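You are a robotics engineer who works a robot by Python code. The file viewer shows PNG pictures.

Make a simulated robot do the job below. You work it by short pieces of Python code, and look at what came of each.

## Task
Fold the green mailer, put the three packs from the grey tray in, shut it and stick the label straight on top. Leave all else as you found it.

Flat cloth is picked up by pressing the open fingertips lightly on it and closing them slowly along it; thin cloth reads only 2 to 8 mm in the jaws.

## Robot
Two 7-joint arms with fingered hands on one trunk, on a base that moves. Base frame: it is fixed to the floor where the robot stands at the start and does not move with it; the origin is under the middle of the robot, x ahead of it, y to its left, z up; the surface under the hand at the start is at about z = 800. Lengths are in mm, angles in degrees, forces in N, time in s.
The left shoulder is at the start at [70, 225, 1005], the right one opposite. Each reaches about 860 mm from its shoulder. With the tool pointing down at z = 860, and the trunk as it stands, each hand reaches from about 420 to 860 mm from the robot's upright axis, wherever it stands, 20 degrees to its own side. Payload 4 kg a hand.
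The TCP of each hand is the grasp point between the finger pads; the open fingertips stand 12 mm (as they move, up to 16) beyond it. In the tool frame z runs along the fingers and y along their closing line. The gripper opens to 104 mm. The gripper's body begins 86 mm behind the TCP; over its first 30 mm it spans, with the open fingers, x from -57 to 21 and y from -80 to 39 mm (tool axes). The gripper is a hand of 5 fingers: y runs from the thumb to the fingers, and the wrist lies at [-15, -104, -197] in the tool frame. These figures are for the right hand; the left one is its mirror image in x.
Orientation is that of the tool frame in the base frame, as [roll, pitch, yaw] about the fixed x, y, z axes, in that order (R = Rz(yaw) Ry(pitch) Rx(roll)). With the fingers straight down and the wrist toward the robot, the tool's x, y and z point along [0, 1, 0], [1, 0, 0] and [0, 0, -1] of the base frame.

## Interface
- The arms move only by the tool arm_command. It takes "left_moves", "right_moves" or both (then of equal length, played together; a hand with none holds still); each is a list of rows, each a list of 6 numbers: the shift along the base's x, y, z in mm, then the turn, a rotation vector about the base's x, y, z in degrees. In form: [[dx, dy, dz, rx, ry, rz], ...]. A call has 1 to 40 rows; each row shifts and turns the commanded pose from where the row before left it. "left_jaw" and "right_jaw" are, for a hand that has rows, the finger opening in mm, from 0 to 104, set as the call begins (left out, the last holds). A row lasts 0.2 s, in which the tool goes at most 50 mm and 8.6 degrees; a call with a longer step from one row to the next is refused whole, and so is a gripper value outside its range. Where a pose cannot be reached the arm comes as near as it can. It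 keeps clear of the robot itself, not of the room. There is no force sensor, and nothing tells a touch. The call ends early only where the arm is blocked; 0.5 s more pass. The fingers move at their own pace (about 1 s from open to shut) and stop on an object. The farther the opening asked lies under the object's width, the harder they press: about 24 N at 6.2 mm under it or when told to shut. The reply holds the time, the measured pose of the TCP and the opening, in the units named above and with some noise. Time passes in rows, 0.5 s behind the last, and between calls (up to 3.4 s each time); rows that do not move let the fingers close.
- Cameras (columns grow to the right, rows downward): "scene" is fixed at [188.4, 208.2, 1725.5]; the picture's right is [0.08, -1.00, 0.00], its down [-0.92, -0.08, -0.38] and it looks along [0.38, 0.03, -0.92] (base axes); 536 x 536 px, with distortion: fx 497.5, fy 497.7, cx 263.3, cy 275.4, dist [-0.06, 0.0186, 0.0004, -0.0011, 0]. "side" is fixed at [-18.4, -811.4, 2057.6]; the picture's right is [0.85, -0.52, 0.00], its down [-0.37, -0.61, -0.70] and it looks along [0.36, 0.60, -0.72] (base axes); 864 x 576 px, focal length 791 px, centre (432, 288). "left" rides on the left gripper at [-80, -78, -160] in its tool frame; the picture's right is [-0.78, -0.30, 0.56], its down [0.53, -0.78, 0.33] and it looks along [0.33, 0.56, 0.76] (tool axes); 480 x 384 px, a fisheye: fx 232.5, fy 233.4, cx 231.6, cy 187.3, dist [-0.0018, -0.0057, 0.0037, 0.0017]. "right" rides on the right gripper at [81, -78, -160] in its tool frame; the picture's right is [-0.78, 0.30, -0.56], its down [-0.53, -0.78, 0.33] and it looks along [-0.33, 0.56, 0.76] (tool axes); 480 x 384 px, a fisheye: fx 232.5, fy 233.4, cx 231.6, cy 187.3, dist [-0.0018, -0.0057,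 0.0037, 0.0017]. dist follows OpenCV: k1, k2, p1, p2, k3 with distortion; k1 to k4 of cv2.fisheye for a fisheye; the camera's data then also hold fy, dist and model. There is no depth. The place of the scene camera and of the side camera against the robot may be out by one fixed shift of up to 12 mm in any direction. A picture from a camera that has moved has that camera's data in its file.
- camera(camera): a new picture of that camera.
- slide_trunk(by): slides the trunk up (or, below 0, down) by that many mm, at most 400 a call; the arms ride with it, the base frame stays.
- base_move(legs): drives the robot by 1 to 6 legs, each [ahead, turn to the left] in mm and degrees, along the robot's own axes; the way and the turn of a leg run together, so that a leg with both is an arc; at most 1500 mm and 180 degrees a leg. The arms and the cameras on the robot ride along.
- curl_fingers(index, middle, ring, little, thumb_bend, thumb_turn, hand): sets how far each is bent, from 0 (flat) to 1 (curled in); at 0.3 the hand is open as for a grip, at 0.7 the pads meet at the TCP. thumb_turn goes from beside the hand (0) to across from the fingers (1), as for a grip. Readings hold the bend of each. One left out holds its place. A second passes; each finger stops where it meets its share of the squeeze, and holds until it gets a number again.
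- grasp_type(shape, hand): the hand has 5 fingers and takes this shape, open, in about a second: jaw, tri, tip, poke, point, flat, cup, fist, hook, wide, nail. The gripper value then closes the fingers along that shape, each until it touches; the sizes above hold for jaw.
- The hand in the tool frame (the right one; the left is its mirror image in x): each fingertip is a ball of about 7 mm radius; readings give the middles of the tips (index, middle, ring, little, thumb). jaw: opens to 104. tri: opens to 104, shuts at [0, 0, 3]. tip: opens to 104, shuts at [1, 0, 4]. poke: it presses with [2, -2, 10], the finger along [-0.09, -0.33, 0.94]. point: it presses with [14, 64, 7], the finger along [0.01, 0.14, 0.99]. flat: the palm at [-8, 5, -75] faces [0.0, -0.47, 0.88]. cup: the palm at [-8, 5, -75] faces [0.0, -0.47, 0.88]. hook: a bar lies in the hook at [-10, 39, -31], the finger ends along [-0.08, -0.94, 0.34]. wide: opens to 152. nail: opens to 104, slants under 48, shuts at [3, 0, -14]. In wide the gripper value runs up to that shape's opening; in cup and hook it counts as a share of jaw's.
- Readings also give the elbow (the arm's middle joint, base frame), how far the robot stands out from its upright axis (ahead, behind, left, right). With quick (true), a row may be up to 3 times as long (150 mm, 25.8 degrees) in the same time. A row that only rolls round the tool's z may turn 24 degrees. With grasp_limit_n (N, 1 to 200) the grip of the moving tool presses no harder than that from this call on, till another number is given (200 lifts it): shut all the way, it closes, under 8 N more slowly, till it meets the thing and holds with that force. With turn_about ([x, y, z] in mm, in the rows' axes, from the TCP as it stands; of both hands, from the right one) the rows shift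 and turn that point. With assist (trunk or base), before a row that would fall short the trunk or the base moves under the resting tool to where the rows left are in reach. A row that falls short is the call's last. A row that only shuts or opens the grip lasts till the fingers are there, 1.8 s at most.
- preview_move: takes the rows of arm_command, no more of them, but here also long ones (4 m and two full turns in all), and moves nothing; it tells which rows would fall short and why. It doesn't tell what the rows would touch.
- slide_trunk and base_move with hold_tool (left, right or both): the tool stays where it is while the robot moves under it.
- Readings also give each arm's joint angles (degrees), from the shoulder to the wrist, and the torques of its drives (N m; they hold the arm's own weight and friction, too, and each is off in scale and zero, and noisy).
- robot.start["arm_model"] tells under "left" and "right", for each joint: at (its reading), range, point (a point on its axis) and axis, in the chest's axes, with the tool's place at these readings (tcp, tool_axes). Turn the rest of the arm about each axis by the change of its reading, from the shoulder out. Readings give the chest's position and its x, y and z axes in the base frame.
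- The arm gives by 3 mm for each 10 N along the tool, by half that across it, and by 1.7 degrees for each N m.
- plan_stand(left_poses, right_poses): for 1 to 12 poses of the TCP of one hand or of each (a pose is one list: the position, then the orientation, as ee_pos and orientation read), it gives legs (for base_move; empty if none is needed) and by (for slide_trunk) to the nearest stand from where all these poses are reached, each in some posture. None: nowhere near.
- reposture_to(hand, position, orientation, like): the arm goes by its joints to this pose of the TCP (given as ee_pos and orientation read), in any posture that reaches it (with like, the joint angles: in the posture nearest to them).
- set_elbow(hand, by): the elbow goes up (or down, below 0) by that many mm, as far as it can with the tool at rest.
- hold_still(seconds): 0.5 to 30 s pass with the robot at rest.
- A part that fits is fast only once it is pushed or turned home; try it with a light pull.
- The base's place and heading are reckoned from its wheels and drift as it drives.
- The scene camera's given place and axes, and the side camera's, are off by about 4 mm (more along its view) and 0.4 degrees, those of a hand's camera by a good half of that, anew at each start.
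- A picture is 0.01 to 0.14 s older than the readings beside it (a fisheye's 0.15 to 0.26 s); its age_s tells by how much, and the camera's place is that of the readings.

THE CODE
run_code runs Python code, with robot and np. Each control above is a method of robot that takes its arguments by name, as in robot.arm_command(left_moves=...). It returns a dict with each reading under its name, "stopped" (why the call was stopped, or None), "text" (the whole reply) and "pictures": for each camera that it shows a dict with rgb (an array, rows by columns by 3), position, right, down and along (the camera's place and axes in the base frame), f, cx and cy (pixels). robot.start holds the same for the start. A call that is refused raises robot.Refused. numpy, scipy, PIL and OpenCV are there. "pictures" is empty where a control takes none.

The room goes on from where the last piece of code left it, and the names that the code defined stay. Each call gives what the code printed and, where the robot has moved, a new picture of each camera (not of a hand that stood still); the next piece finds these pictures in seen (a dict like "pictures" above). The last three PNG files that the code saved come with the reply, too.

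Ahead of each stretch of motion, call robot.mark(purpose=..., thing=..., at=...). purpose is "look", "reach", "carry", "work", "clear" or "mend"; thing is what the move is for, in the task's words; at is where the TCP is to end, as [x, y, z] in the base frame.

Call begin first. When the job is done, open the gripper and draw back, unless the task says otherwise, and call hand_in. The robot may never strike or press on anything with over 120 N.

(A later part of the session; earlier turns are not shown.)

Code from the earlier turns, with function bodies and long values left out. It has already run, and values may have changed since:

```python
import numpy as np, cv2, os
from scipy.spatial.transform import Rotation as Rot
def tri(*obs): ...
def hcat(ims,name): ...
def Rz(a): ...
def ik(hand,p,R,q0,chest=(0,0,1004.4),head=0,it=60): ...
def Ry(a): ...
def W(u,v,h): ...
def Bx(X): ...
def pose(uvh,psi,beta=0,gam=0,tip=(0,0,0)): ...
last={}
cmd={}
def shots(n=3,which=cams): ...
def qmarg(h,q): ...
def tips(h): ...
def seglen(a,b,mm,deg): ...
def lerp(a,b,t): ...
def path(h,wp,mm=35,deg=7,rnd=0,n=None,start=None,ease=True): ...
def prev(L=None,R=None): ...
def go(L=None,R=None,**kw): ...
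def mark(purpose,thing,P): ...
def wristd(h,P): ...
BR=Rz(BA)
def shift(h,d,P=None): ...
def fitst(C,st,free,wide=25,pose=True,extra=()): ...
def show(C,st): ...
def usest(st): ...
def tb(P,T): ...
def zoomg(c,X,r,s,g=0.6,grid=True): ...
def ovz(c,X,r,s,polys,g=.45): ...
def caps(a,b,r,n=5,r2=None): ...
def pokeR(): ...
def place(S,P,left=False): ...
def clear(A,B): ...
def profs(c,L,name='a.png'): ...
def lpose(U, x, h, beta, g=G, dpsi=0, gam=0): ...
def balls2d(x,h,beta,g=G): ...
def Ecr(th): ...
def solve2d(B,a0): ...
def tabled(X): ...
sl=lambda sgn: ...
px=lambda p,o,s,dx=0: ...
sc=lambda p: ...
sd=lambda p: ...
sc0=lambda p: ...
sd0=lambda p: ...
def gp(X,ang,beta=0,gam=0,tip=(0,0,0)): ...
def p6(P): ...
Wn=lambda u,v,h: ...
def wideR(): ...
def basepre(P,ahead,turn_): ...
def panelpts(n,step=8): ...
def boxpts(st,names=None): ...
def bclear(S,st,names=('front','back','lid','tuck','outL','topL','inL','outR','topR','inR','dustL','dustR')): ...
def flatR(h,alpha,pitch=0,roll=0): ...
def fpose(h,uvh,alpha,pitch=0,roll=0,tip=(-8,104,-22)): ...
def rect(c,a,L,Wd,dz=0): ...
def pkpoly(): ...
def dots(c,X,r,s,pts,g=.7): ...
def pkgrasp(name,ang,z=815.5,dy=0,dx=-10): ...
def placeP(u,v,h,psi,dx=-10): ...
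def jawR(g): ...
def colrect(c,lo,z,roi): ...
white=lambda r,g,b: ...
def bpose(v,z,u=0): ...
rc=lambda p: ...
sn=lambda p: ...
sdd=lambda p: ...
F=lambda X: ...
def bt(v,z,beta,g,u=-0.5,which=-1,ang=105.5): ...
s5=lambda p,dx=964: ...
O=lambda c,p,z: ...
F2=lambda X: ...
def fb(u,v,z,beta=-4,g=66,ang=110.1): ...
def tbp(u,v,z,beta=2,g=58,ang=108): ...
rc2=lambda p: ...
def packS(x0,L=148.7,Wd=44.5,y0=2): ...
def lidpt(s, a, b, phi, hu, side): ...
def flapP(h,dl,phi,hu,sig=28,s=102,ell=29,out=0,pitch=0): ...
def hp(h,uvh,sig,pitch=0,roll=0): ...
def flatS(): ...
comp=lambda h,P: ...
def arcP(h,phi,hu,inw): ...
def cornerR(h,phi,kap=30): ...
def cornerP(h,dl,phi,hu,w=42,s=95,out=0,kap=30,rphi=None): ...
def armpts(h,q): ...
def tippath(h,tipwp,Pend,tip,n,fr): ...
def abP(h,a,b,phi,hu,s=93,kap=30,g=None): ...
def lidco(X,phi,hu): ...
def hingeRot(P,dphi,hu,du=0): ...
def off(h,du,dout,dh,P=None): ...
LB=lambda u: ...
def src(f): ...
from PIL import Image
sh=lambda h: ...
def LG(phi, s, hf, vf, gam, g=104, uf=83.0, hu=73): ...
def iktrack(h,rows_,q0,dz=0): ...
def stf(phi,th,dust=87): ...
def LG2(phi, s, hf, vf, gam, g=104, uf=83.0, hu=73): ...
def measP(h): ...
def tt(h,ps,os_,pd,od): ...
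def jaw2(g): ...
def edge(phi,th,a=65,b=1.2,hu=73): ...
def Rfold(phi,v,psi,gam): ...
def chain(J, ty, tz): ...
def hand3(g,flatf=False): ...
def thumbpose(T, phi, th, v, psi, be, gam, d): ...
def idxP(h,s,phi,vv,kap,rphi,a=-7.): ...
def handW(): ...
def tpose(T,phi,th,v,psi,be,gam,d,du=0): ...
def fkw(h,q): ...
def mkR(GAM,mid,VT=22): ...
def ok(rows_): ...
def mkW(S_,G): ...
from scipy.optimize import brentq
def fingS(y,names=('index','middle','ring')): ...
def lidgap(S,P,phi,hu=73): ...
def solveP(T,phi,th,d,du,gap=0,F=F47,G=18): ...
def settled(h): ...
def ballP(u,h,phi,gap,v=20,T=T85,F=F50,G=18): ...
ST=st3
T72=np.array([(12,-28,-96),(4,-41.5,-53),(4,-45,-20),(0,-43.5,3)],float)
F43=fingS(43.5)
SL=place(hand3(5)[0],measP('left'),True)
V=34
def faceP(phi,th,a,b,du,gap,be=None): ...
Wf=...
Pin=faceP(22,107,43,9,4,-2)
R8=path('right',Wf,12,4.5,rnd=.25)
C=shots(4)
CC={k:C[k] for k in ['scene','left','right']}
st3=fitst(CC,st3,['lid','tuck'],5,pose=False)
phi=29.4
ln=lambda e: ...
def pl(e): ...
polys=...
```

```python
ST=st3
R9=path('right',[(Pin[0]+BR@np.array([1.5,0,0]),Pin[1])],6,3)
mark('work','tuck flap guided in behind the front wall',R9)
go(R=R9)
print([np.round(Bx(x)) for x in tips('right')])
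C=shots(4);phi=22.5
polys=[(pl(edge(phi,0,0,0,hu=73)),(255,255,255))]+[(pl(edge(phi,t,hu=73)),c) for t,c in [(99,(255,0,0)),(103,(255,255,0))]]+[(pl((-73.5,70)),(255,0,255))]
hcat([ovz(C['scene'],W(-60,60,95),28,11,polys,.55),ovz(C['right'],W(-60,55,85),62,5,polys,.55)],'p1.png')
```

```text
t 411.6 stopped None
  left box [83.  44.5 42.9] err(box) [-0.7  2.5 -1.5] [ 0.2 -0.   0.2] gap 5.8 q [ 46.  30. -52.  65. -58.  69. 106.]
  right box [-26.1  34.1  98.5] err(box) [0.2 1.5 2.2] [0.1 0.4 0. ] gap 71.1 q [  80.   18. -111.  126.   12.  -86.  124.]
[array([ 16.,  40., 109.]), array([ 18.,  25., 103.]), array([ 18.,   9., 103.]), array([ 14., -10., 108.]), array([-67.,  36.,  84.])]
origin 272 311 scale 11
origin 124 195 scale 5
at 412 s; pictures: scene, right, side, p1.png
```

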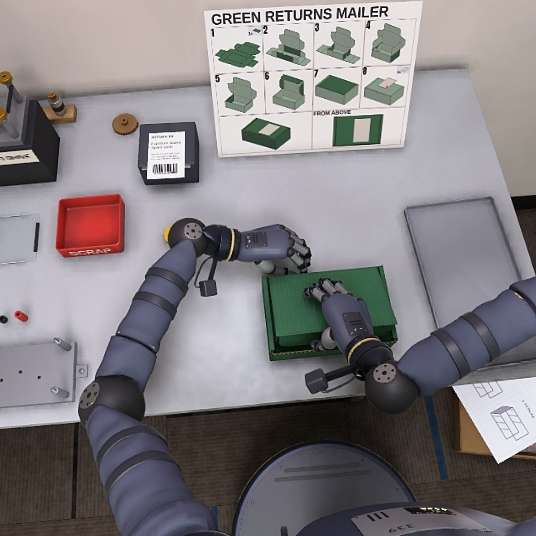

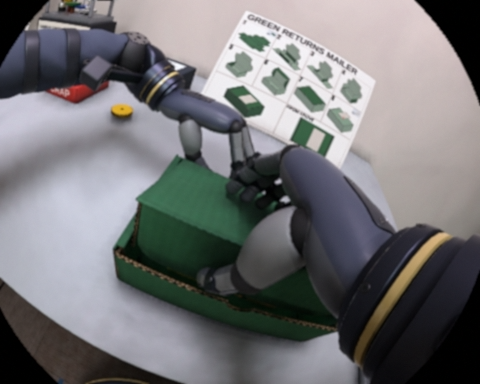

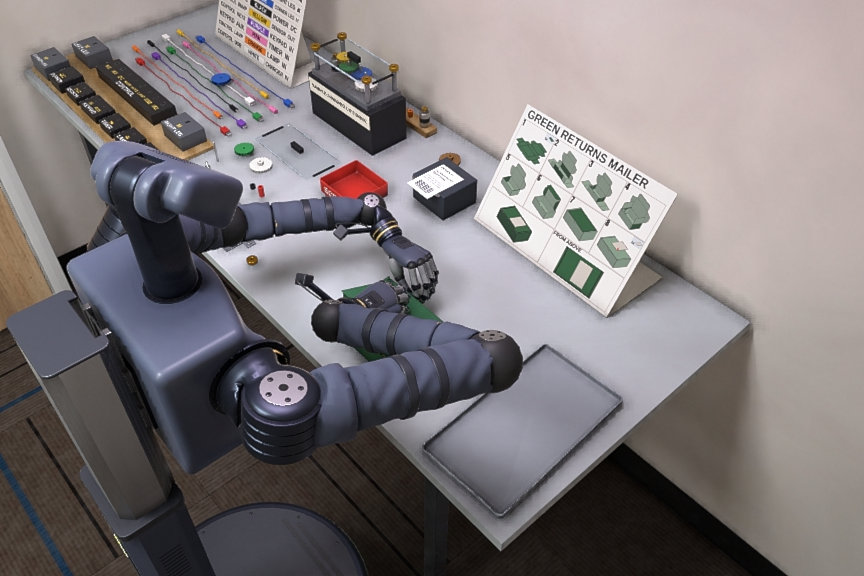

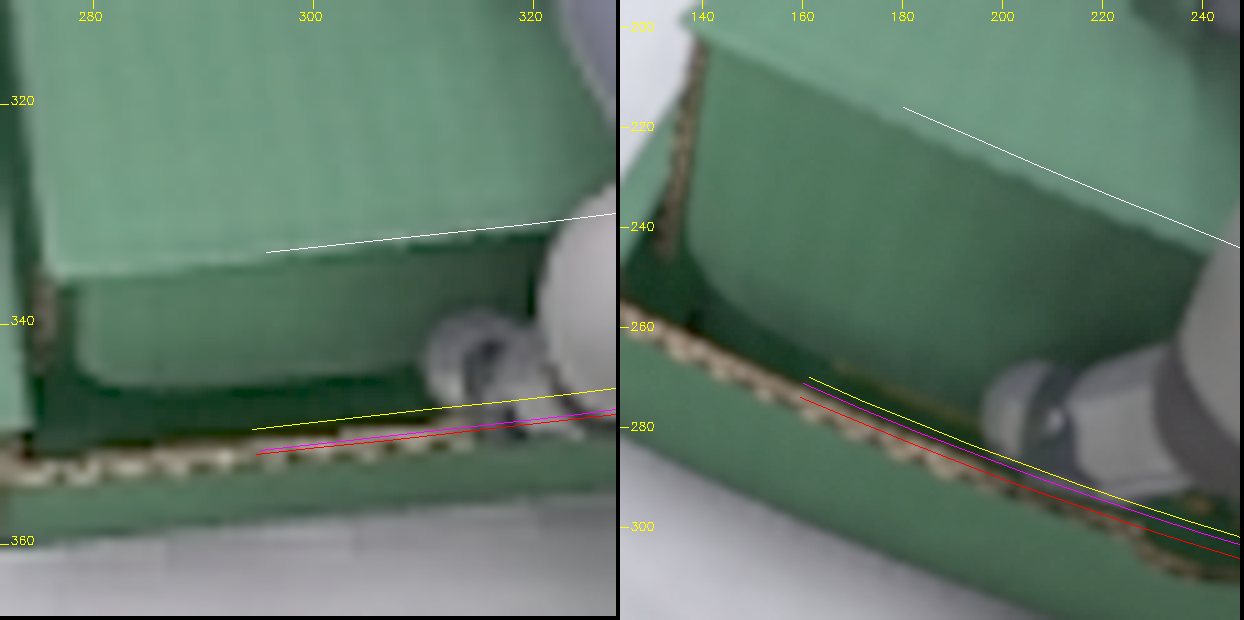

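```python
Tm=np.array([-19,43.8,2.2])    # between middle and ring tip
b=tb(cmd['right'],[Tm])[0];print(b)
Ws=[pose((7,b[1],95),0,13.5,18,Tm),pose((-9,b[1],86.5),0,9,18,Tm),pose((-22,b[1],79),0,8,18,Tm),pose((-27,b[1],74.5),0,8,18,Tm)]
R10=path('right',Ws,9,3,rnd=.25)
for P in R10:
    S=place(caps(T72[1],T72[2],10,8,9)+caps(T72[2],T72[3],9,8,7.5),P);q=tb(P,[Tm])[0]
    print(q,tb(P,[T72[3]])[0],bclear(S,stf(10,95),['front']),'phi',round(np.degrees(np.arctan2(q[2]-71,73-q[0])-np.arcsin(7/np.hypot(q[2]-71,73-q[0])))))
r=prev(None,R10)
if 'short' not in r['text']:
    mark('work','shut the lid of the green mailer',R10)
    go(R=R10)
    print([np.round(Bx(x)) for x in tips('right')])
    C=shots(4);st3=dict(ST);st3.update(lid=91.7,tuck=90);CC={k:C[k] for k in ['scene','left','right']}
    st3=fitst(CC,st3,[],2);show(C,st3)
```

```text
[ 18.  15. 101.]
[14. 15. 99.] [-71.  34.  81.] (2, 'front') phi 19
[ 6. 15. 95.] [-80.  33.  80.] (2, 'front') phi 14
[-2. 15. 90.] [-88.  33.  79.] (8, 'front') phi 9
[-9. 15. 86.] [-96.  33.  77.] (15, 'front') phi 6
[-17.  15.  82.] [-104.   33.   74.] (22, 'front') phi 3
[-24.  15.  77.] [-111.   33.   70.] (29, 'front') phi -1
[-27.  15.  74.] [-114.   33.   67.] (32, 'front') phi -2
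PREVIEW: every row is in reach
right fingertips at the last pose, as now bent (base frame): [[444.0, 147.0, 883.0], [448.0, 131.0, 877.0], [452.0, 116.0, 876.0], [453.0, 97.0, 883.0], [362.0, 124.0, 870.0]]
t 413.7 stopped None
  left box [82.9 44.3 42.7] err(box) [-0.9  2.3 -1.7] [ 0.2 -0.   0.1] gap 5.9 q [ 46.  30. -52.  66. -58.  69. 106.]
  right box [-70.8  33.2  78.5] err(box) [0.7 0.8 2.2] [-0.1 -0.4 -0.1] gap 71.7 q [  77.   17. -110.  130.   17.  -88.  125.]
[array([-27.,  40.,  83.]), array([-26.,  25.,  77.]), array([-26.,   6.,  77.]), array([-29., -11.,  83.]), array([-114.,   34.,   69.])]
{'x': 477.4, 'y': 112.8, 'z': 802.4, 'A': 11.8, 'front': 87.8, 'efL': 88.0, 'efR': 90.0, 'pitch': 0.0, 'roll': 0.0, 'back': 88.3, 'lid': 91.7, 'tuck': 90.0, 'outL': 90.0, 'outR': 89.0, 'dustL': 88.0, 'dustR': 88.0, 'ebR': 90.0, 'ebL': 90.0, 'topR': 85.0, 'inR': 95.0, 'topL': 85.0, 'inL': 95.0} start-frame [ 17.4 -58.9  -0. ]
at 414 s; pictures: scene, right, side, a.png, b.png
```

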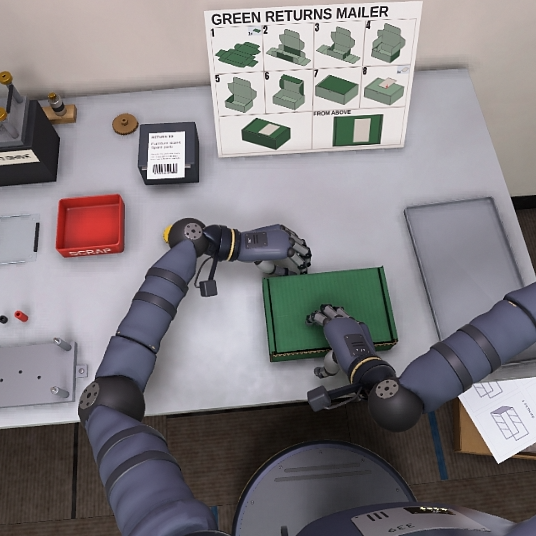

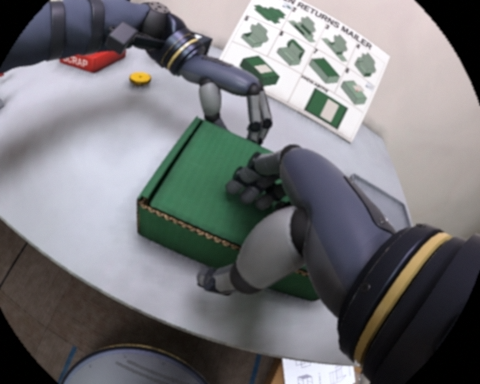

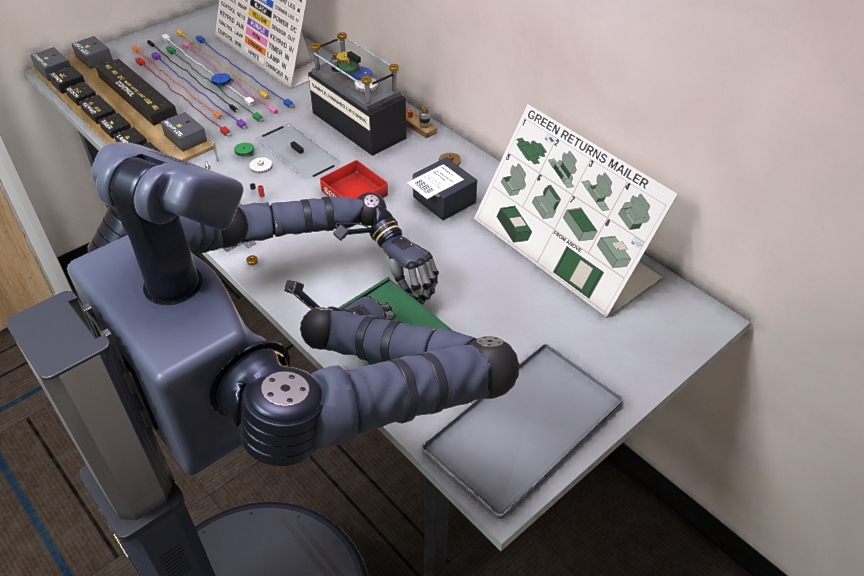

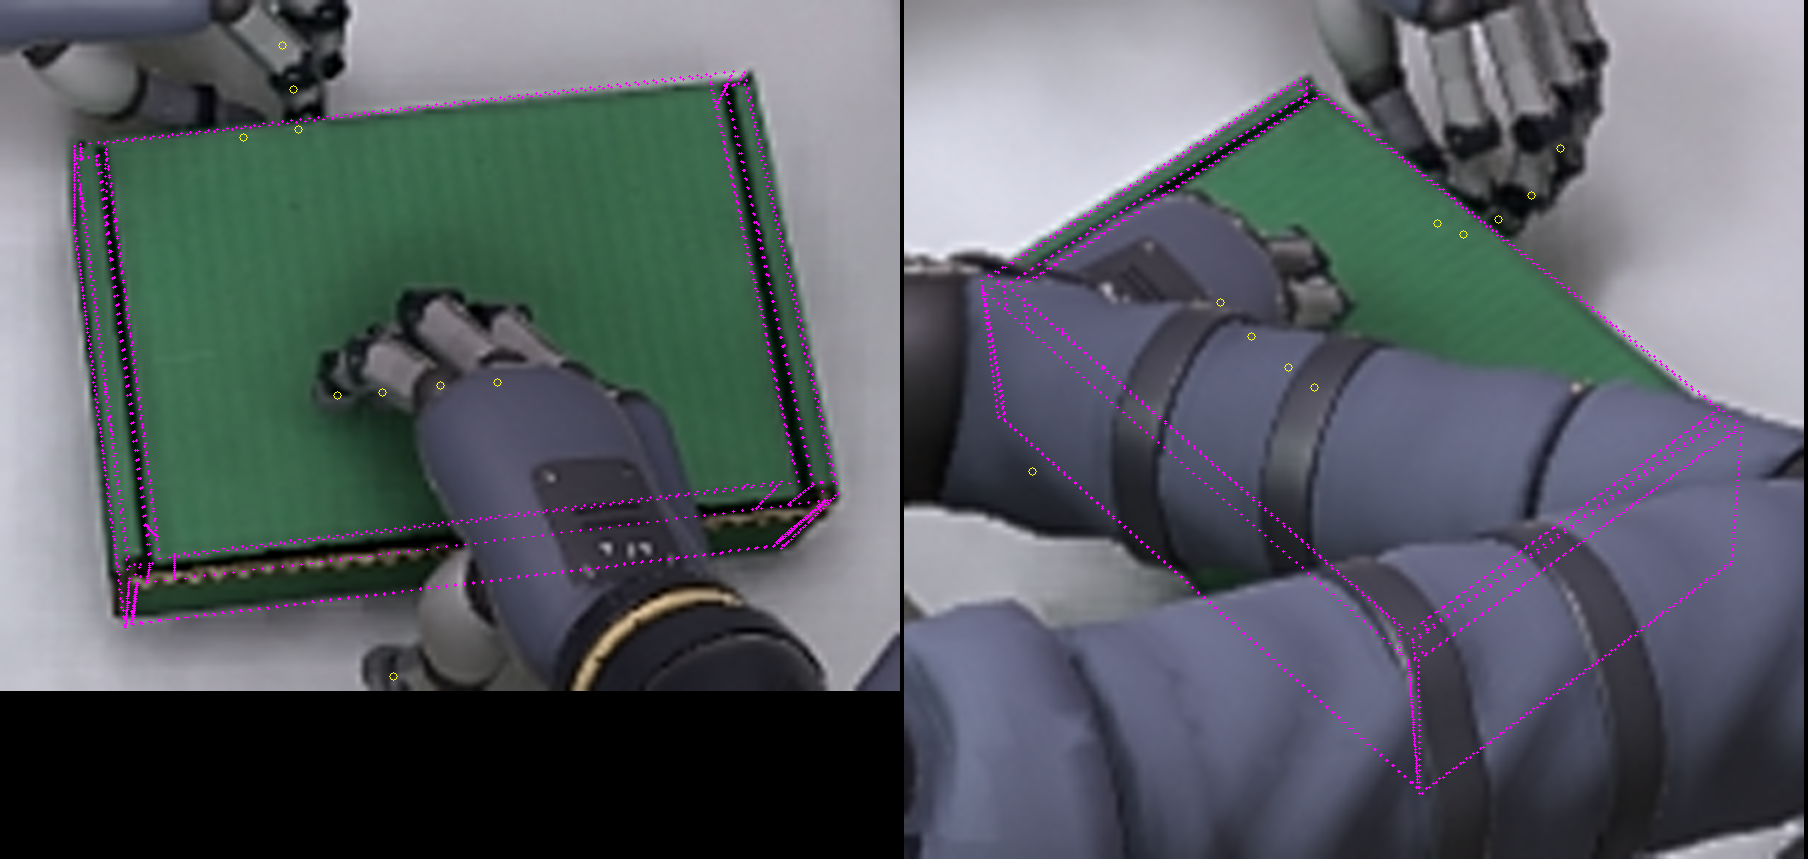

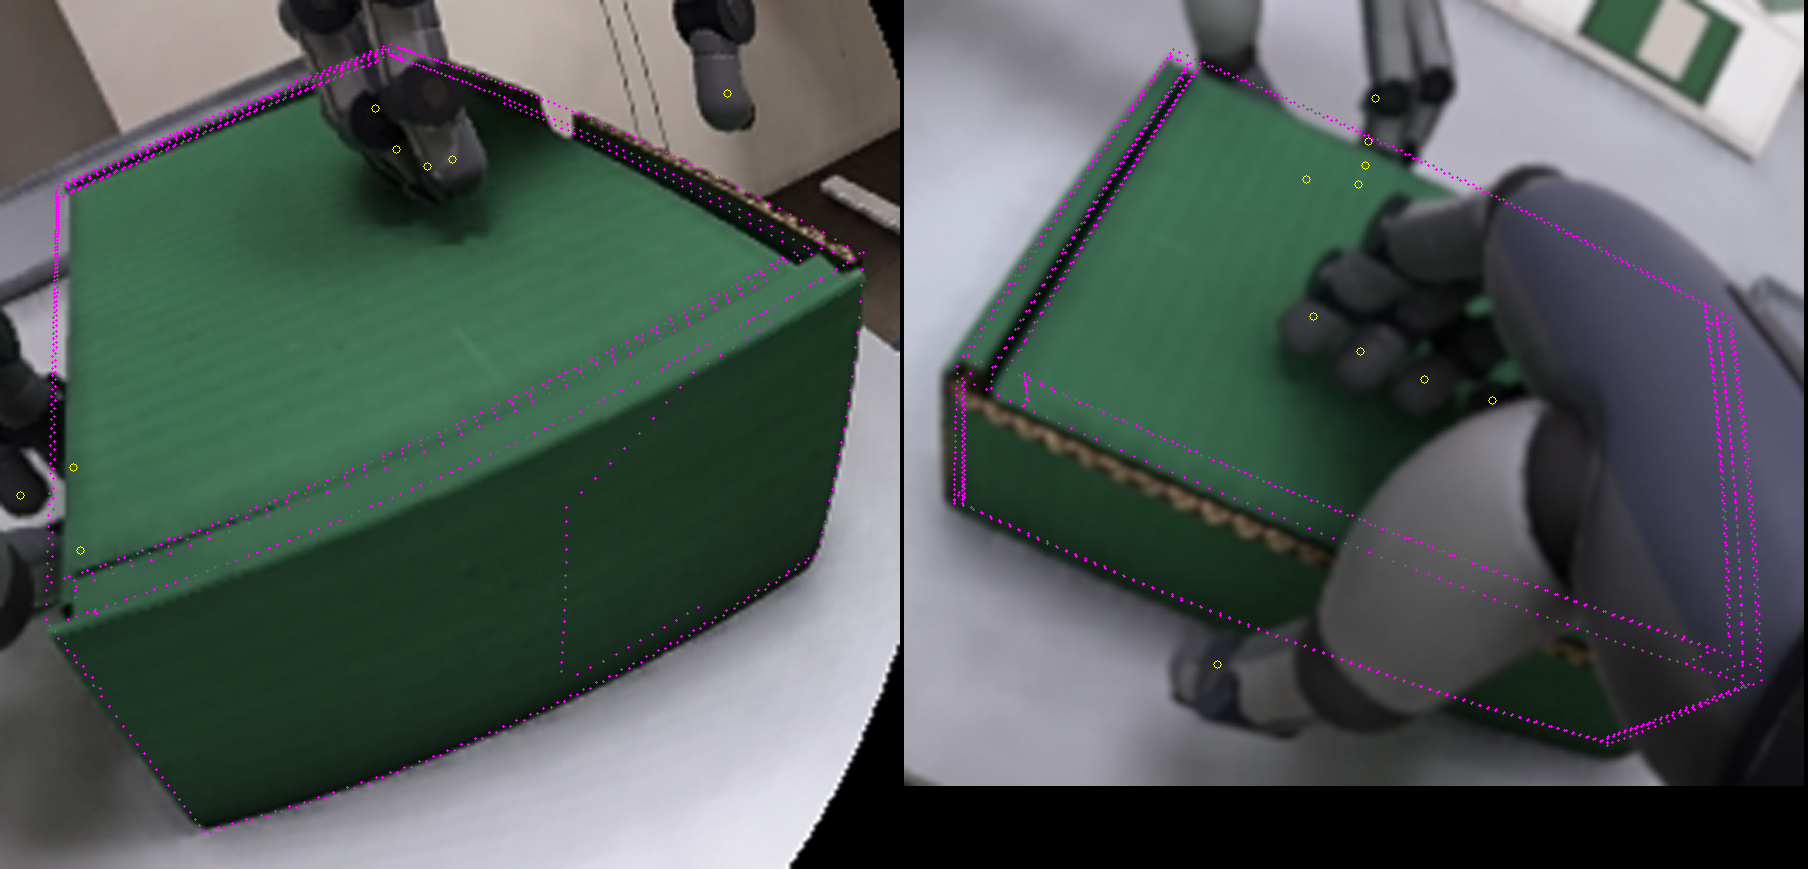

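```python
ST=st3;ST['A']=11.2;usest(ST)
C=shots(10)
LC=np.array([775,460,870.])
hcat([zoomg(C['scene'],LC,42,9,.7),zoomg(C['side'],LC,45,9,.7)],'p1.png')
im=Image.fromarray(np.clip(C['scene']['rgb'],0,255).astype('uint8')).crop((300,55,420,155)).resize((1200,1000),Image.BICUBIC);im.save('p2.png')
hcat([zoomg(C['right'],LC,40,9,.7)],'a.png')
print(Bx(LC))
```

```text
origin 123 117 scale 9
origin 387 139 scale 9
origin 137 -4 scale 9
[359.41 282.79  67.58]
at 414 s; pictures: p1.png, p2.png, a.png
```

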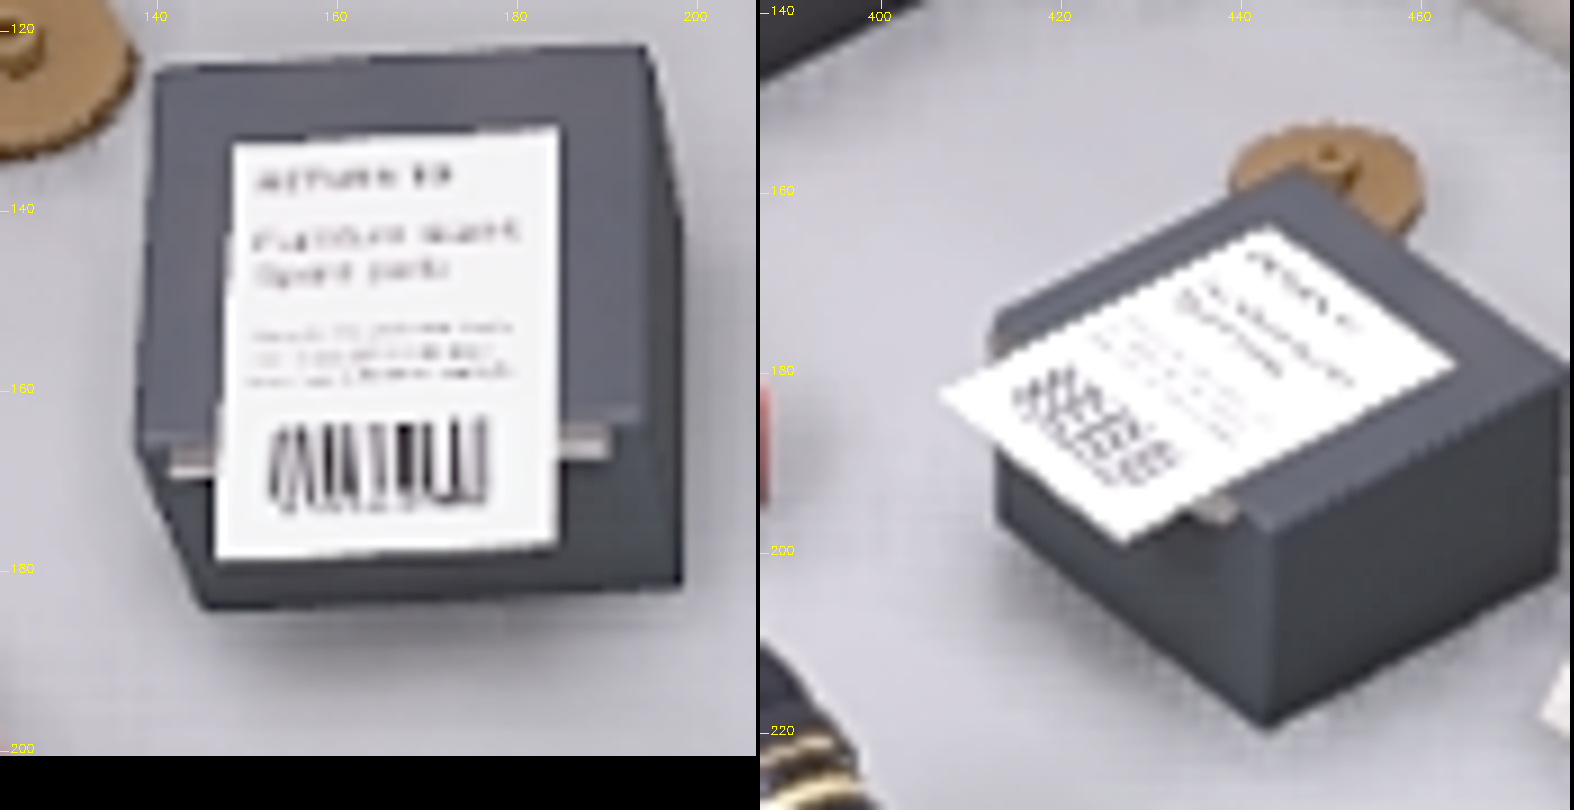

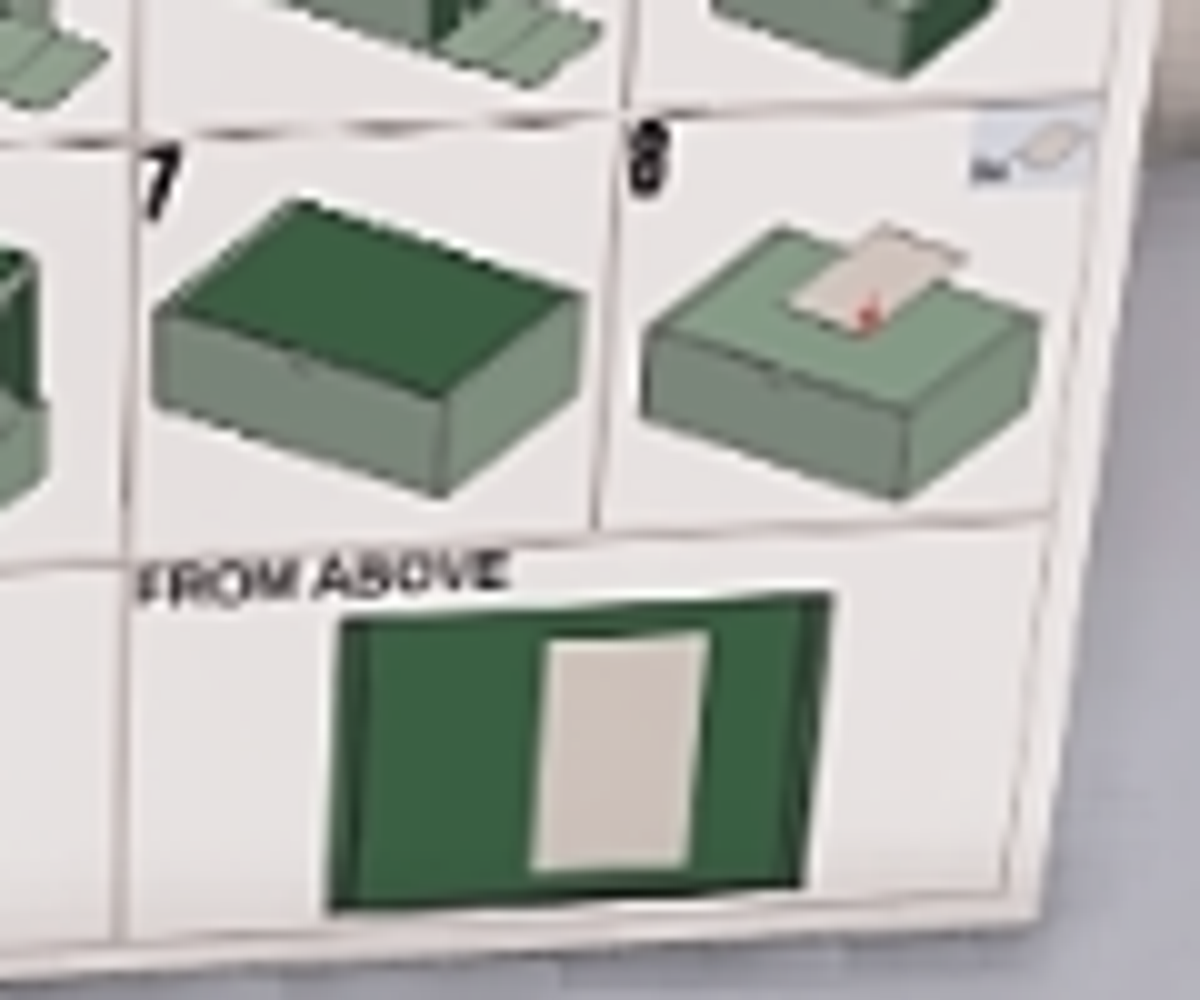

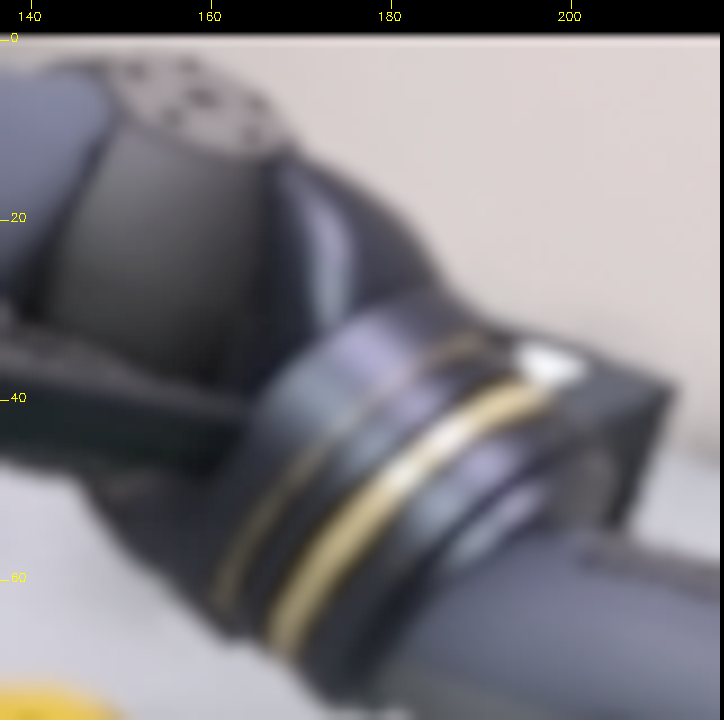

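```python
pts={'FL':((214,560),(937,392)),'FR':((557,544),(1126,545)),'BL':((233,144),(1270,224)),'BR':((558,127),(1458,365)),'barR':((611,447),(1226,514)),'topFR':((640,408),(1270,528)),'topFL':((136,437),(993,320)),'botFR':((684,589),(1268,730))}
LP={}
for k,(a,b) in pts.items():
    X,e=tri((C['scene'],px(a,(123,117),9)),(C['side'],px(b,(387,139),9,760)));LP[k]=X;print(k,X.round(1),e)
du_=(LP['BL']+LP['BR']-LP['FL']-LP['FR'])/2;dv_=(LP['FL']+LP['BL']-LP['FR']-LP['BR'])/2
print('len',np.linalg.norm(du_),np.linalg.norm(dv_),'ang',np.degrees(np.arctan2(du_[1],du_[0])),np.degrees(np.arctan2(dv_[1],dv_[0]))-90)
NE=(LP['FL']+LP['FR'])/2;eu=du_/np.linalg.norm(du_)
for k in ['barR','topFR','topFL','botFR']: print(k,'behind near edge',((LP[k]-NE)@eu).round(1))
im=Image.fromarray(np.clip(C['scene']['rgb'],0,255).astype('uint8')).crop((230,108,310,158)).resize((1120,700),Image.BICUBIC);im.save('p2.png')
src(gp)
```

```text
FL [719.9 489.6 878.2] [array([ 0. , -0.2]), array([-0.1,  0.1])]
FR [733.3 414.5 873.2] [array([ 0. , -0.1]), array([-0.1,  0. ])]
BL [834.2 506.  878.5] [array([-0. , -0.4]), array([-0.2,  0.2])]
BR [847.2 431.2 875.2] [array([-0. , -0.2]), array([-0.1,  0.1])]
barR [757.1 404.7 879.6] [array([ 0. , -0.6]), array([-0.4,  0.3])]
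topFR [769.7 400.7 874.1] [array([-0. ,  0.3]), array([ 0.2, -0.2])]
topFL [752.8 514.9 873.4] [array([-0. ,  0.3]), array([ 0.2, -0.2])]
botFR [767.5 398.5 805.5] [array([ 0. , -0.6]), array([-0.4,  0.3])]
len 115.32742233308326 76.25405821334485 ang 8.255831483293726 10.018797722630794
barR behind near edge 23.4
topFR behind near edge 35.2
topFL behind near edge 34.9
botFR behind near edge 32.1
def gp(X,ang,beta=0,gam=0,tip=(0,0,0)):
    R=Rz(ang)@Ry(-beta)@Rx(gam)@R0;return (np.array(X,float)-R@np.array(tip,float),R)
at 414 s; pictures: p2.png
```

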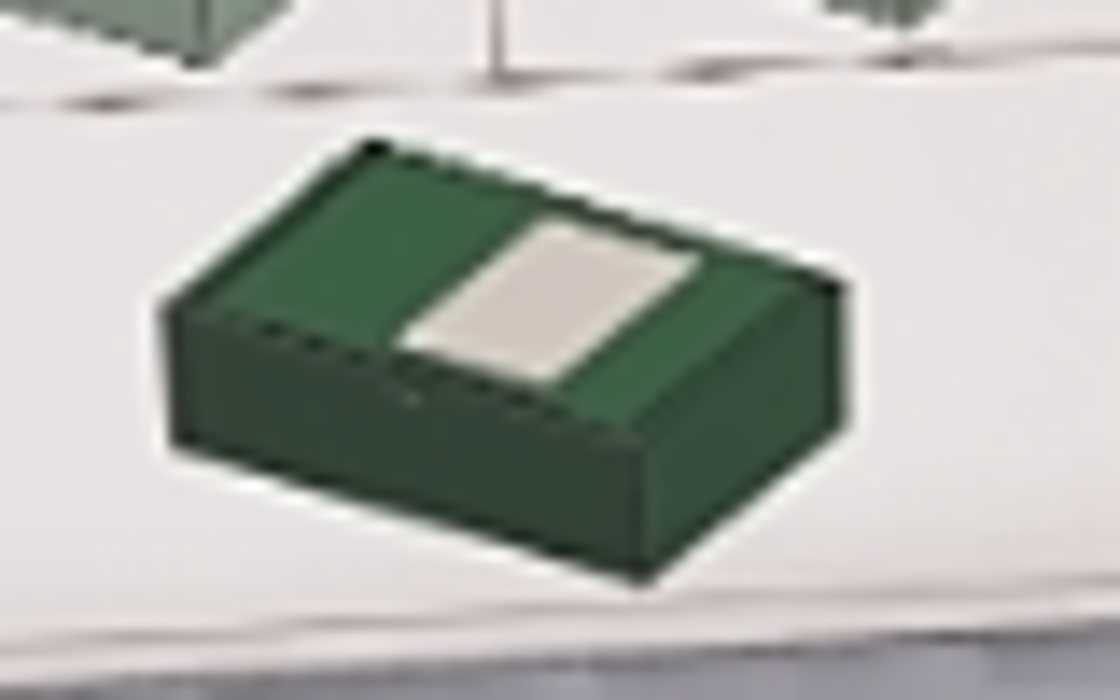

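```python
def Rpu(yaw,dl):
    y_,d=np.radians(yaw),np.radians(dl)
    z=np.array([np.cos(y_)*np.cos(d),np.sin(y_)*np.cos(d),-np.sin(d)]);y=np.array([-np.cos(y_)*np.sin(d),-np.sin(y_)*np.sin(d),-np.cos(d)])
    return np.c_[np.cross(y,z),y,z]
qL0=np.array(last['left_joint angles']);ch=np.array(last['chest position']);hd=last['robot x, y, heading'][2]
AL=8.8;eu=np.array([np.cos(np.radians(AL)),np.sin(np.radians(AL)),0]);ev=np.array([-eu[1],eu[0],0]);NE=np.array([726.3,452,876.])
def labposes(psi,tilt=16,side=8):
    R=Rpu(AL+psi,0);pin=NE+13*eu+side*ev;Pp=(pin-R@[0,0,3],R)
    # label frame -> placed
    Rl=Rz(AL);Rb=BR@Ry(tilt);far=W(57.5,-17,73);o=far-Rb@[115,0,0]
    M=Rb@Rl.T;return Pp,(o+M@(Pp[0]-NE),M@R)
for psi in [0,-15,-30]:
    Pp,Pl=labposes(psi)
    for dx in [0,-50]:
        c=ch+Rz(hd)@np.array([dx,0,0]);o=[]
        q=np.array([40,20,0,70,0,20,-60.])
        for P in [Pp,Pl]:
            best=None
            for s in range(12):
                q0=q+np.random.RandomState(s).randn(7)*25
                qq,ep,er,pts_=ik('left',P[0],P[1],q0,c,hd,80)
                m=qmarg('left',qq)
                if ep<1 and er<1 and (best is None or m[0]>best[1][0]): best=(np.round(qq),m,np.round(Bx(pts_[3])))
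            o.append(best)
        print(psi,dx,o)
    print('  wrists',np.round(Pp[0]+Pp[1]@[15,-104,-197]),np.round(Bx(Pl[0]+Pl[1]@[15,-104,-197])),wristd('left',[Pp,Pl]))
```

```text
0 0 [(array([  70.,   42.,  -94.,   69.,   31.,  -29., -116.]), (53, 3), array([-136.,  413.,  292.])), (array([  86.,    8., -114.,  127.,   42.,  -95.,  -53.]), (17, 4), array([-54., 230., 352.]))]
0 -50 [(array([  75.,   32., -102.,   51.,   47.,  -20., -125.]), (45, 3), array([-150.,  366.,  303.])), (array([  84.,   13., -109.,  121.,   40.,  -91.,  -64.]), (23, 4), array([-108.,  260.,  339.]))]
  wrists [543. 416. 980.] [-204.  -24.  256.] [550. 321.]
-15 0 [(array([  64.,   45.,  -83.,   64., -111.,   19.,   11.]), (53, 5), array([-153.,  426.,  278.])), (array([ 64.,  24., -97., 134.,  23., -94., -84.]), (10, 4), array([-102.,  322.,  246.]))]
-15 -50 [(array([  58.,   31.,  -57.,   44., -104.,   29.,  -19.]), (42, 4), array([-176.,  364.,  239.])), (array([ 64.,  26., -92., 127.,  26., -88., -92.]), (17, 4), array([-156.,  335.,  247.]))]
  wrists [537. 469. 980.] [-201.   28.  255.] [564. 287.]
-30 0 [(array([ 48.,  36., -39.,  52., -95.,  43., -45.]), (50, 4), array([-162.,  390.,  211.])), (array([  53.,   36.,  -87.,  137.,   22.,  -78., -106.]), (7, 4), array([-154.,  385.,  217.]))]
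-30 -50 [(array([ 63.,  23., -37.,  19., -88.,  45., -67.]), (17, 4), array([-148.,  324.,  254.])), (array([  58.,   37.,  -85.,  129.,   28.,  -71., -110.]), (15, 4), array([-193.,  388.,  235.]))]
  wrists [546. 520. 980.] [-186.   78.  251.] [593. 272.]
at 414 s; pictures: none, as the robot has not moved
```

```python
G0=np.array([628,428,815.])
hcat([zoomg(C['scene'],G0,20,14,.8),zoomg(C['side'],G0,20,14,.8)],'p1.png')
Pp,Pl=labposes(0)
Ppre=(Pp[0]-38*eu+[0,0,6],Pp[1])
for name,q0 in [('A',[60,35,-60,65,-80,25,-30]),('B',[70,42,-94,69,31,-29,-116]),('C',[45,35,-40,65,-95,40,-20])]:
    qq,ep,er,pts_=ik('left',Ppre[0],Ppre[1],np.array(q0,float),ch,hd,30);print(name,np.round(qq),round(ep),round(er),np.round(pts_[3]))
    for t in np.linspace(0,1,6):
        P=fkw('left',qL0+(qq-qL0)*t);S=place(hand3(15)[0],P,True)
        print('   ',np.round(P[0]),np.round(P[1][:,1],2),np.round(P[1][:,2],2),'minz',round((S[0][:,2]-S[1]).min()))
print(np.degrees(np.linalg.norm(Rot.from_matrix(Ppre[1]@cmd['left'][1].T).as_rotvec())),Rot.from_matrix(Ppre[1]@cmd['left'][1].T).as_rotvec())
```

```text
origin 154 215 scale 14
origin 365 209 scale 14
A [  48.   45.  -60.   81. -154.   40.   47.] 0 0 [ 210.  498. 1029.]
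    [552. 174. 847.] [ 0.28 -0.81  0.52] [-0.09 -0.56 -0.83] minz 829
    [578. 235. 793.] [ 0.09 -0.97  0.23] [ 0.18 -0.21 -0.96] minz 779
    [610. 310. 772.] [-0.06 -0.99 -0.16] [ 0.47  0.11 -0.88] minz 756
    [645. 380. 785.] [-0.14 -0.81 -0.57] [ 0.72  0.31 -0.62] minz 763
    [676. 431. 826.] [-0.12 -0.46 -0.88] [ 0.9   0.32 -0.29] minz 789
    [697. 456. 882.] [ 0. -0. -1.] [ 0.99  0.15 -0.  ] minz 827
B [  68.   49.  -92.   81.   25.  -34. -111.] 0 0 [ 234.  514. 1097.]
    [552. 174. 847.] [ 0.28 -0.81  0.52] [-0.09 -0.56 -0.83] minz 829
    [636. 182. 886.] [-0.07 -0.82  0.56] [ 0.53 -0.51 -0.68] minz 868
    [705. 230. 921.] [-0.13 -0.96  0.25] [ 0.91 -0.22 -0.35] minz 859
    [740. 308. 936.] [ 0.09 -0.96 -0.25] [ 0.99  0.1  -0.04] minz 855
    [736. 388. 922.] [ 0.24 -0.6  -0.76] [0.97 0.22 0.13] minz 871
    [697. 456. 882.] [ 0. -0. -1.] [ 0.99  0.15 -0.  ] minz 827
C [  41.   41.  -47.   81. -154.   43.   38.] 0 0 [ 203.  481. 1000.]
    [552. 174. 847.] [ 0.28 -0.81  0.52] [-0.09 -0.56 -0.83] minz 829
    [579. 230. 795.] [ 0.07 -0.96  0.26] [ 0.2  -0.24 -0.95] minz 781
    [613. 300. 774.] [-0.08 -0.99 -0.12] [ 0.5   0.06 -0.86] minz 759
    [647. 368. 786.] [-0.16 -0.83 -0.54] [ 0.75  0.26 -0.61] minz 764
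    [677. 423. 825.] [-0.12 -0.48 -0.87] [ 0.91  0.29 -0.29] minz 788
    [697. 456. 882.] [ 0. -0. -1.] [ 0.99  0.15 -0.  ] minz 827
149.25981380159226 [ 1.83 -1.48 -1.12]
at 414 s; pictures: p1.png
```

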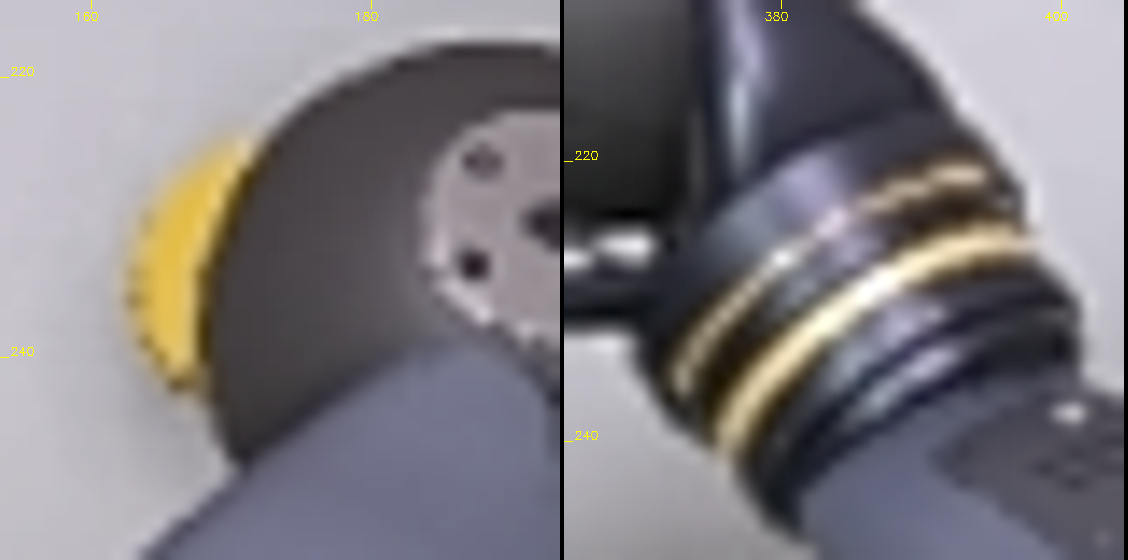

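```python
X,e=tri((C['scene'],(174.2,233.4)),(C['side'],(386.9,228.3)));print('gear top',X.round(),e)
GE=X
def gearclr(S):
    d=np.maximum(0,np.hypot(S[0][:,0]-GE[0],S[0][:,1]-GE[1])-22);dz=np.maximum(0,S[0][:,2]-GE[2]);return round((np.hypot(d,dz)-S[1]).min())
def dispclr(S):
    q=(S[0]-NE)@np.c_[eu,ev,[0,0,1]];lo=np.array([25,-60,-80]);hi=np.array([150,60,0]);d=np.maximum(0,np.maximum(lo-q,q-hi));return round((np.linalg.norm(d,axis=1)-S[1]).min())
def labposes(dl=0,tilt=16,side=8,deep=13,vt=-17):
    R=Rpu(AL,dl);pin=NE+deep*eu+side*ev;Pp=(pin-R@[0,0,3],R)
    return Pp
for dl in [0,6,12]:
    Pp=labposes(dl);Ppre=(Pp[0]-40*eu+[0,0,4],Pp[1])
    print(dl,[(gearclr(place(hand3(24)[0],P,True)),dispclr(place(hand3(24)[0],P,True))) for P in (Ppre,Pp)])
```

```text
gear top [631. 429. 818.] [array([-0.,  0.]), array([ 0., -0.])]
0 [(8, 44), (13, 4)]
6 [(11, 46), (21, 6)]
12 [(14, 46), (27, 8)]
at 414 s; pictures: none, as the robot has not moved
```

```python
DL=8
Pp=labposes(DL);Ppre=(Pp[0]-42*eu+[0,0,8],Pp[1])
def placeP(Pp,tilt,dh=0,du=0,vt=-17,extra=DL):
    # label assumed square to the pads: its frame is the pick-up frame pitched by DL about the pinch
    Rb=BR@Ry(tilt);Rh=Rb@Rz(-AL)@Rpu(AL,0)
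    pin=W(57.5+du,vt,72.5+dh)-Rb@np.array([115-13,-8,0]);return (pin-Rh@[0,0,3],Rh)
def Lgo():
    P0=cmd['left']
    w1=(np.array([580,205,905.]),lerp(P0,Ppre,.2)[1]);w2=(np.array([640,370,945.]),lerp(P0,Ppre,.72)[1])
    return path('left',[w1,w2,Ppre],35,8.2,rnd=.45)
La=Lgo()
for P in La[::2]:
    S=place(hand3(24)[0],P,True);print(np.round(P[0]),'box',bclear(S,stf(0,90))[0],'gear',gearclr(S),'disp',dispclr(S),'minz',round((S[0][:,2]-S[1]).min()))
Pl=placeP(Pp,17);Pup=(Pp[0]-25*eu+[0,0,45],Pp[1]);Ph=placeP(Pp,17,35)
Lb=path('left',[Pp],20,8,start=Ppre)+path('left',[Pup,Ph,Pl],48,8,start=Pp,rnd=.3)
print(len(La),len(Lb));r=prev(La+Lb[:40-len(La)],None)
for psi,be,gam in [(35,0,15),(45,5,10),(25,0,10),(30,0,0)]:
    Pw=pose((35,-100,135),psi,be,gam);Pn=pose((50,-17,82),psi,be,gam);Pe=pose((-50,-17,82),psi,be,gam)
    Ra=path('right',[shift('right',(3,-3,28)),Pw],25,6,rnd=.4)
    print(psi,be,gam,len(Ra),ok(Ra+path('right',[Pn,Pe],30,8,start=Pw)),round(clear(place(hand3(5)[0],Pn),place(hand3(0)[0],Pl,True))))
```

```text
[557. 176. 855.] box 1 gear 122 disp 175 minz 835
[571. 199. 881.] box 20 gear 175 disp 194 minz 864
[585. 228. 898.] box 40 gear 171 disp 216 minz 885
[598. 259. 913.] box 56 gear 154 disp 192 minz 900
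[611. 291. 926.] box 74 gear 141 disp 166 minz 908
[627. 326. 924.] box 85 gear 123 disp 139 minz 903
[643. 361. 922.] box 105 gear 93 disp 117 minz 895
[659. 395. 916.] box 117 gear 69 disp 97 minz 882
[678. 430. 902.] box 139 gear 40 disp 70 minz 857
[693. 455. 884.] box 165 gear 15 disp 49 minz 832
19 16
PREVIEW: left hand would fall short: row 33, 34, 35 (row 33: the arm would meet the other arm; short by 15.0 mm and 0.0 degrees; the last pose is in reach with the trunk moved by -150.0 mm; with assist the robot looks for a place from which the rows are in reach)
left fingertips at the last pose, as now bent (base frame): [[437.0, 102.0, 895.0], [440.0, 85.0, 894.0], [440.0, 69.0, 895.0], [431.0, 51.0, 897.0], [443.0, 97.0, 914.0]]
35 0 15 9 (True, 'every row is in reach') 57
45 5 10 10 (True, 'every row is in reach') 57
25 0 10 9 (True, 'every row is in reach') 52
30 0 0 9 (True, 'every row is in reach') 48
at 414 s; pictures: scene, side
```

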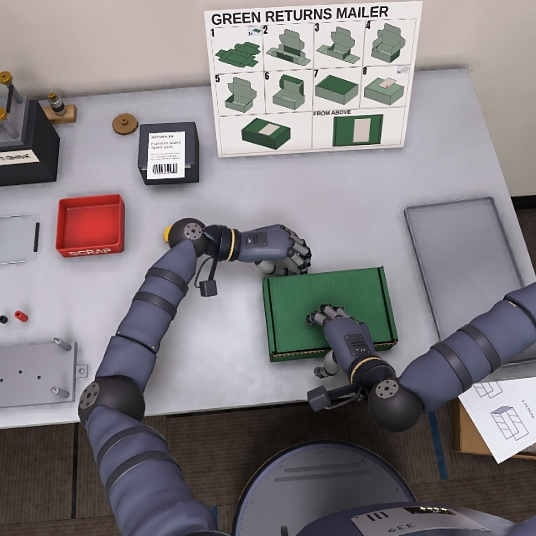

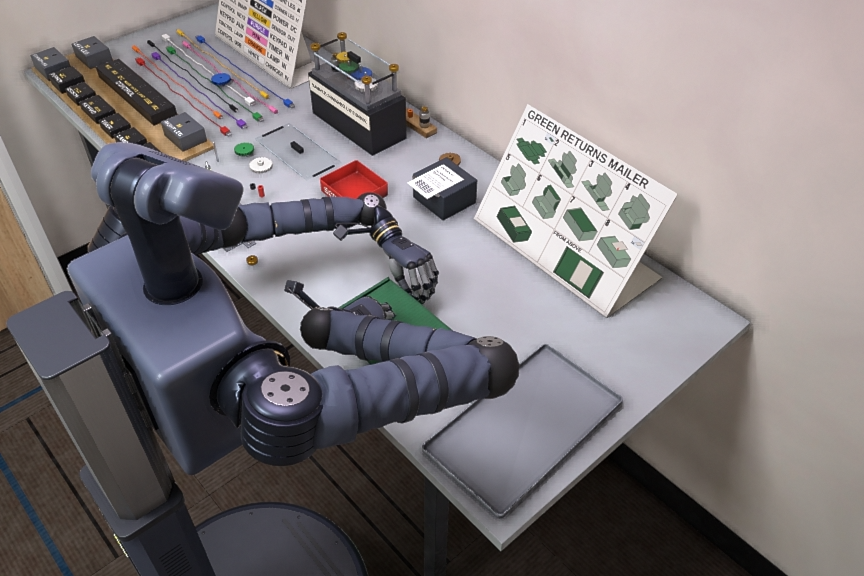

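```python
P0=cmd['left']
w0=(P0[0]+BR@np.array([10,4,8.]),lerp(P0,Ppre,.05)[1]);w1=(np.array([585,205,905.]),lerp(P0,Ppre,.22)[1]);w2=(np.array([640,370,945.]),lerp(P0,Ppre,.72)[1])
La=path('left',[w0,w1,w2,Ppre],35,8.2,rnd=.45)
print([bclear(place(hand3(24)[0],P,True),stf(0,90))[0] for P in La[:5]],max(seglen(a,b,50,8.6) for a,b in zip([P0]+La,La)))
Pw=pose((35,-125,135),50,8,10)
Ra=path('right',[shift('right',(3,-4,30)),Pw],22,5,rnd=.4)
print([bclear(place(hand3(72)[0],P),stf(0,90))[0] for P in Ra],[round(clear(place(hand3(72)[0],P),place(hand3(24)[0],Q,True))) for P,Q in zip(Ra,La)])
Lb=path('left',[Pp],20,8,start=Ppre)+path('left',[Pup,Ph,Pl],48,8,start=Pp,rnd=.3)
r=prev((La+Lb)[:40],Ra)
if 'short' not in r['text']:
    mark('reach','label on its dispenser',La)
    go(L=La,R=Ra,left_jaw=24,right_jaw=4)
```

```text
[2, 11, 22, 31, 40] 0.9299081253452124
[5, 17, 22, 23, 26, 30, 33, 36, 38, 44, 55, 55] [83, 80, 78, 84, 96, 106, 121, 140, 160, 176, 194, 212]
PREVIEW: every row is in reach
left fingertips at the last pose, as now bent (base frame): [[437.0, 102.0, 895.0], [440.0, 85.0, 894.0], [439.0, 69.0, 895.0], [431.0, 51.0, 897.0], [443.0, 97.0, 914.0]]
right fingertips at the last pose, as now bent (base frame): [[551.0, 39.0, 940.0], [566.0, 31.0, 938.0], [582.0, 24.0, 939.0], [595.0, 14.0, 948.0], [515.0, -40.0, 928.0]]
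t 419.1 stopped None
  left box [279.7 294.3  81.4] err(box) [ 1.2  0.6 -0.6] [-0.2  0.2  0.2] gap 24.2 q [  63.   48.  -78.   81. -139.   43.   49.]
  right box [  34.3 -122.7  134.5] err(box) [-0.7  2.3 -0.5] [-0.1 -0.1 -0.3] gap 3.2 q [ 56.  51. -61. 113.  78. -53.   4.]
at 419 s; pictures: scene, right, left, side
```

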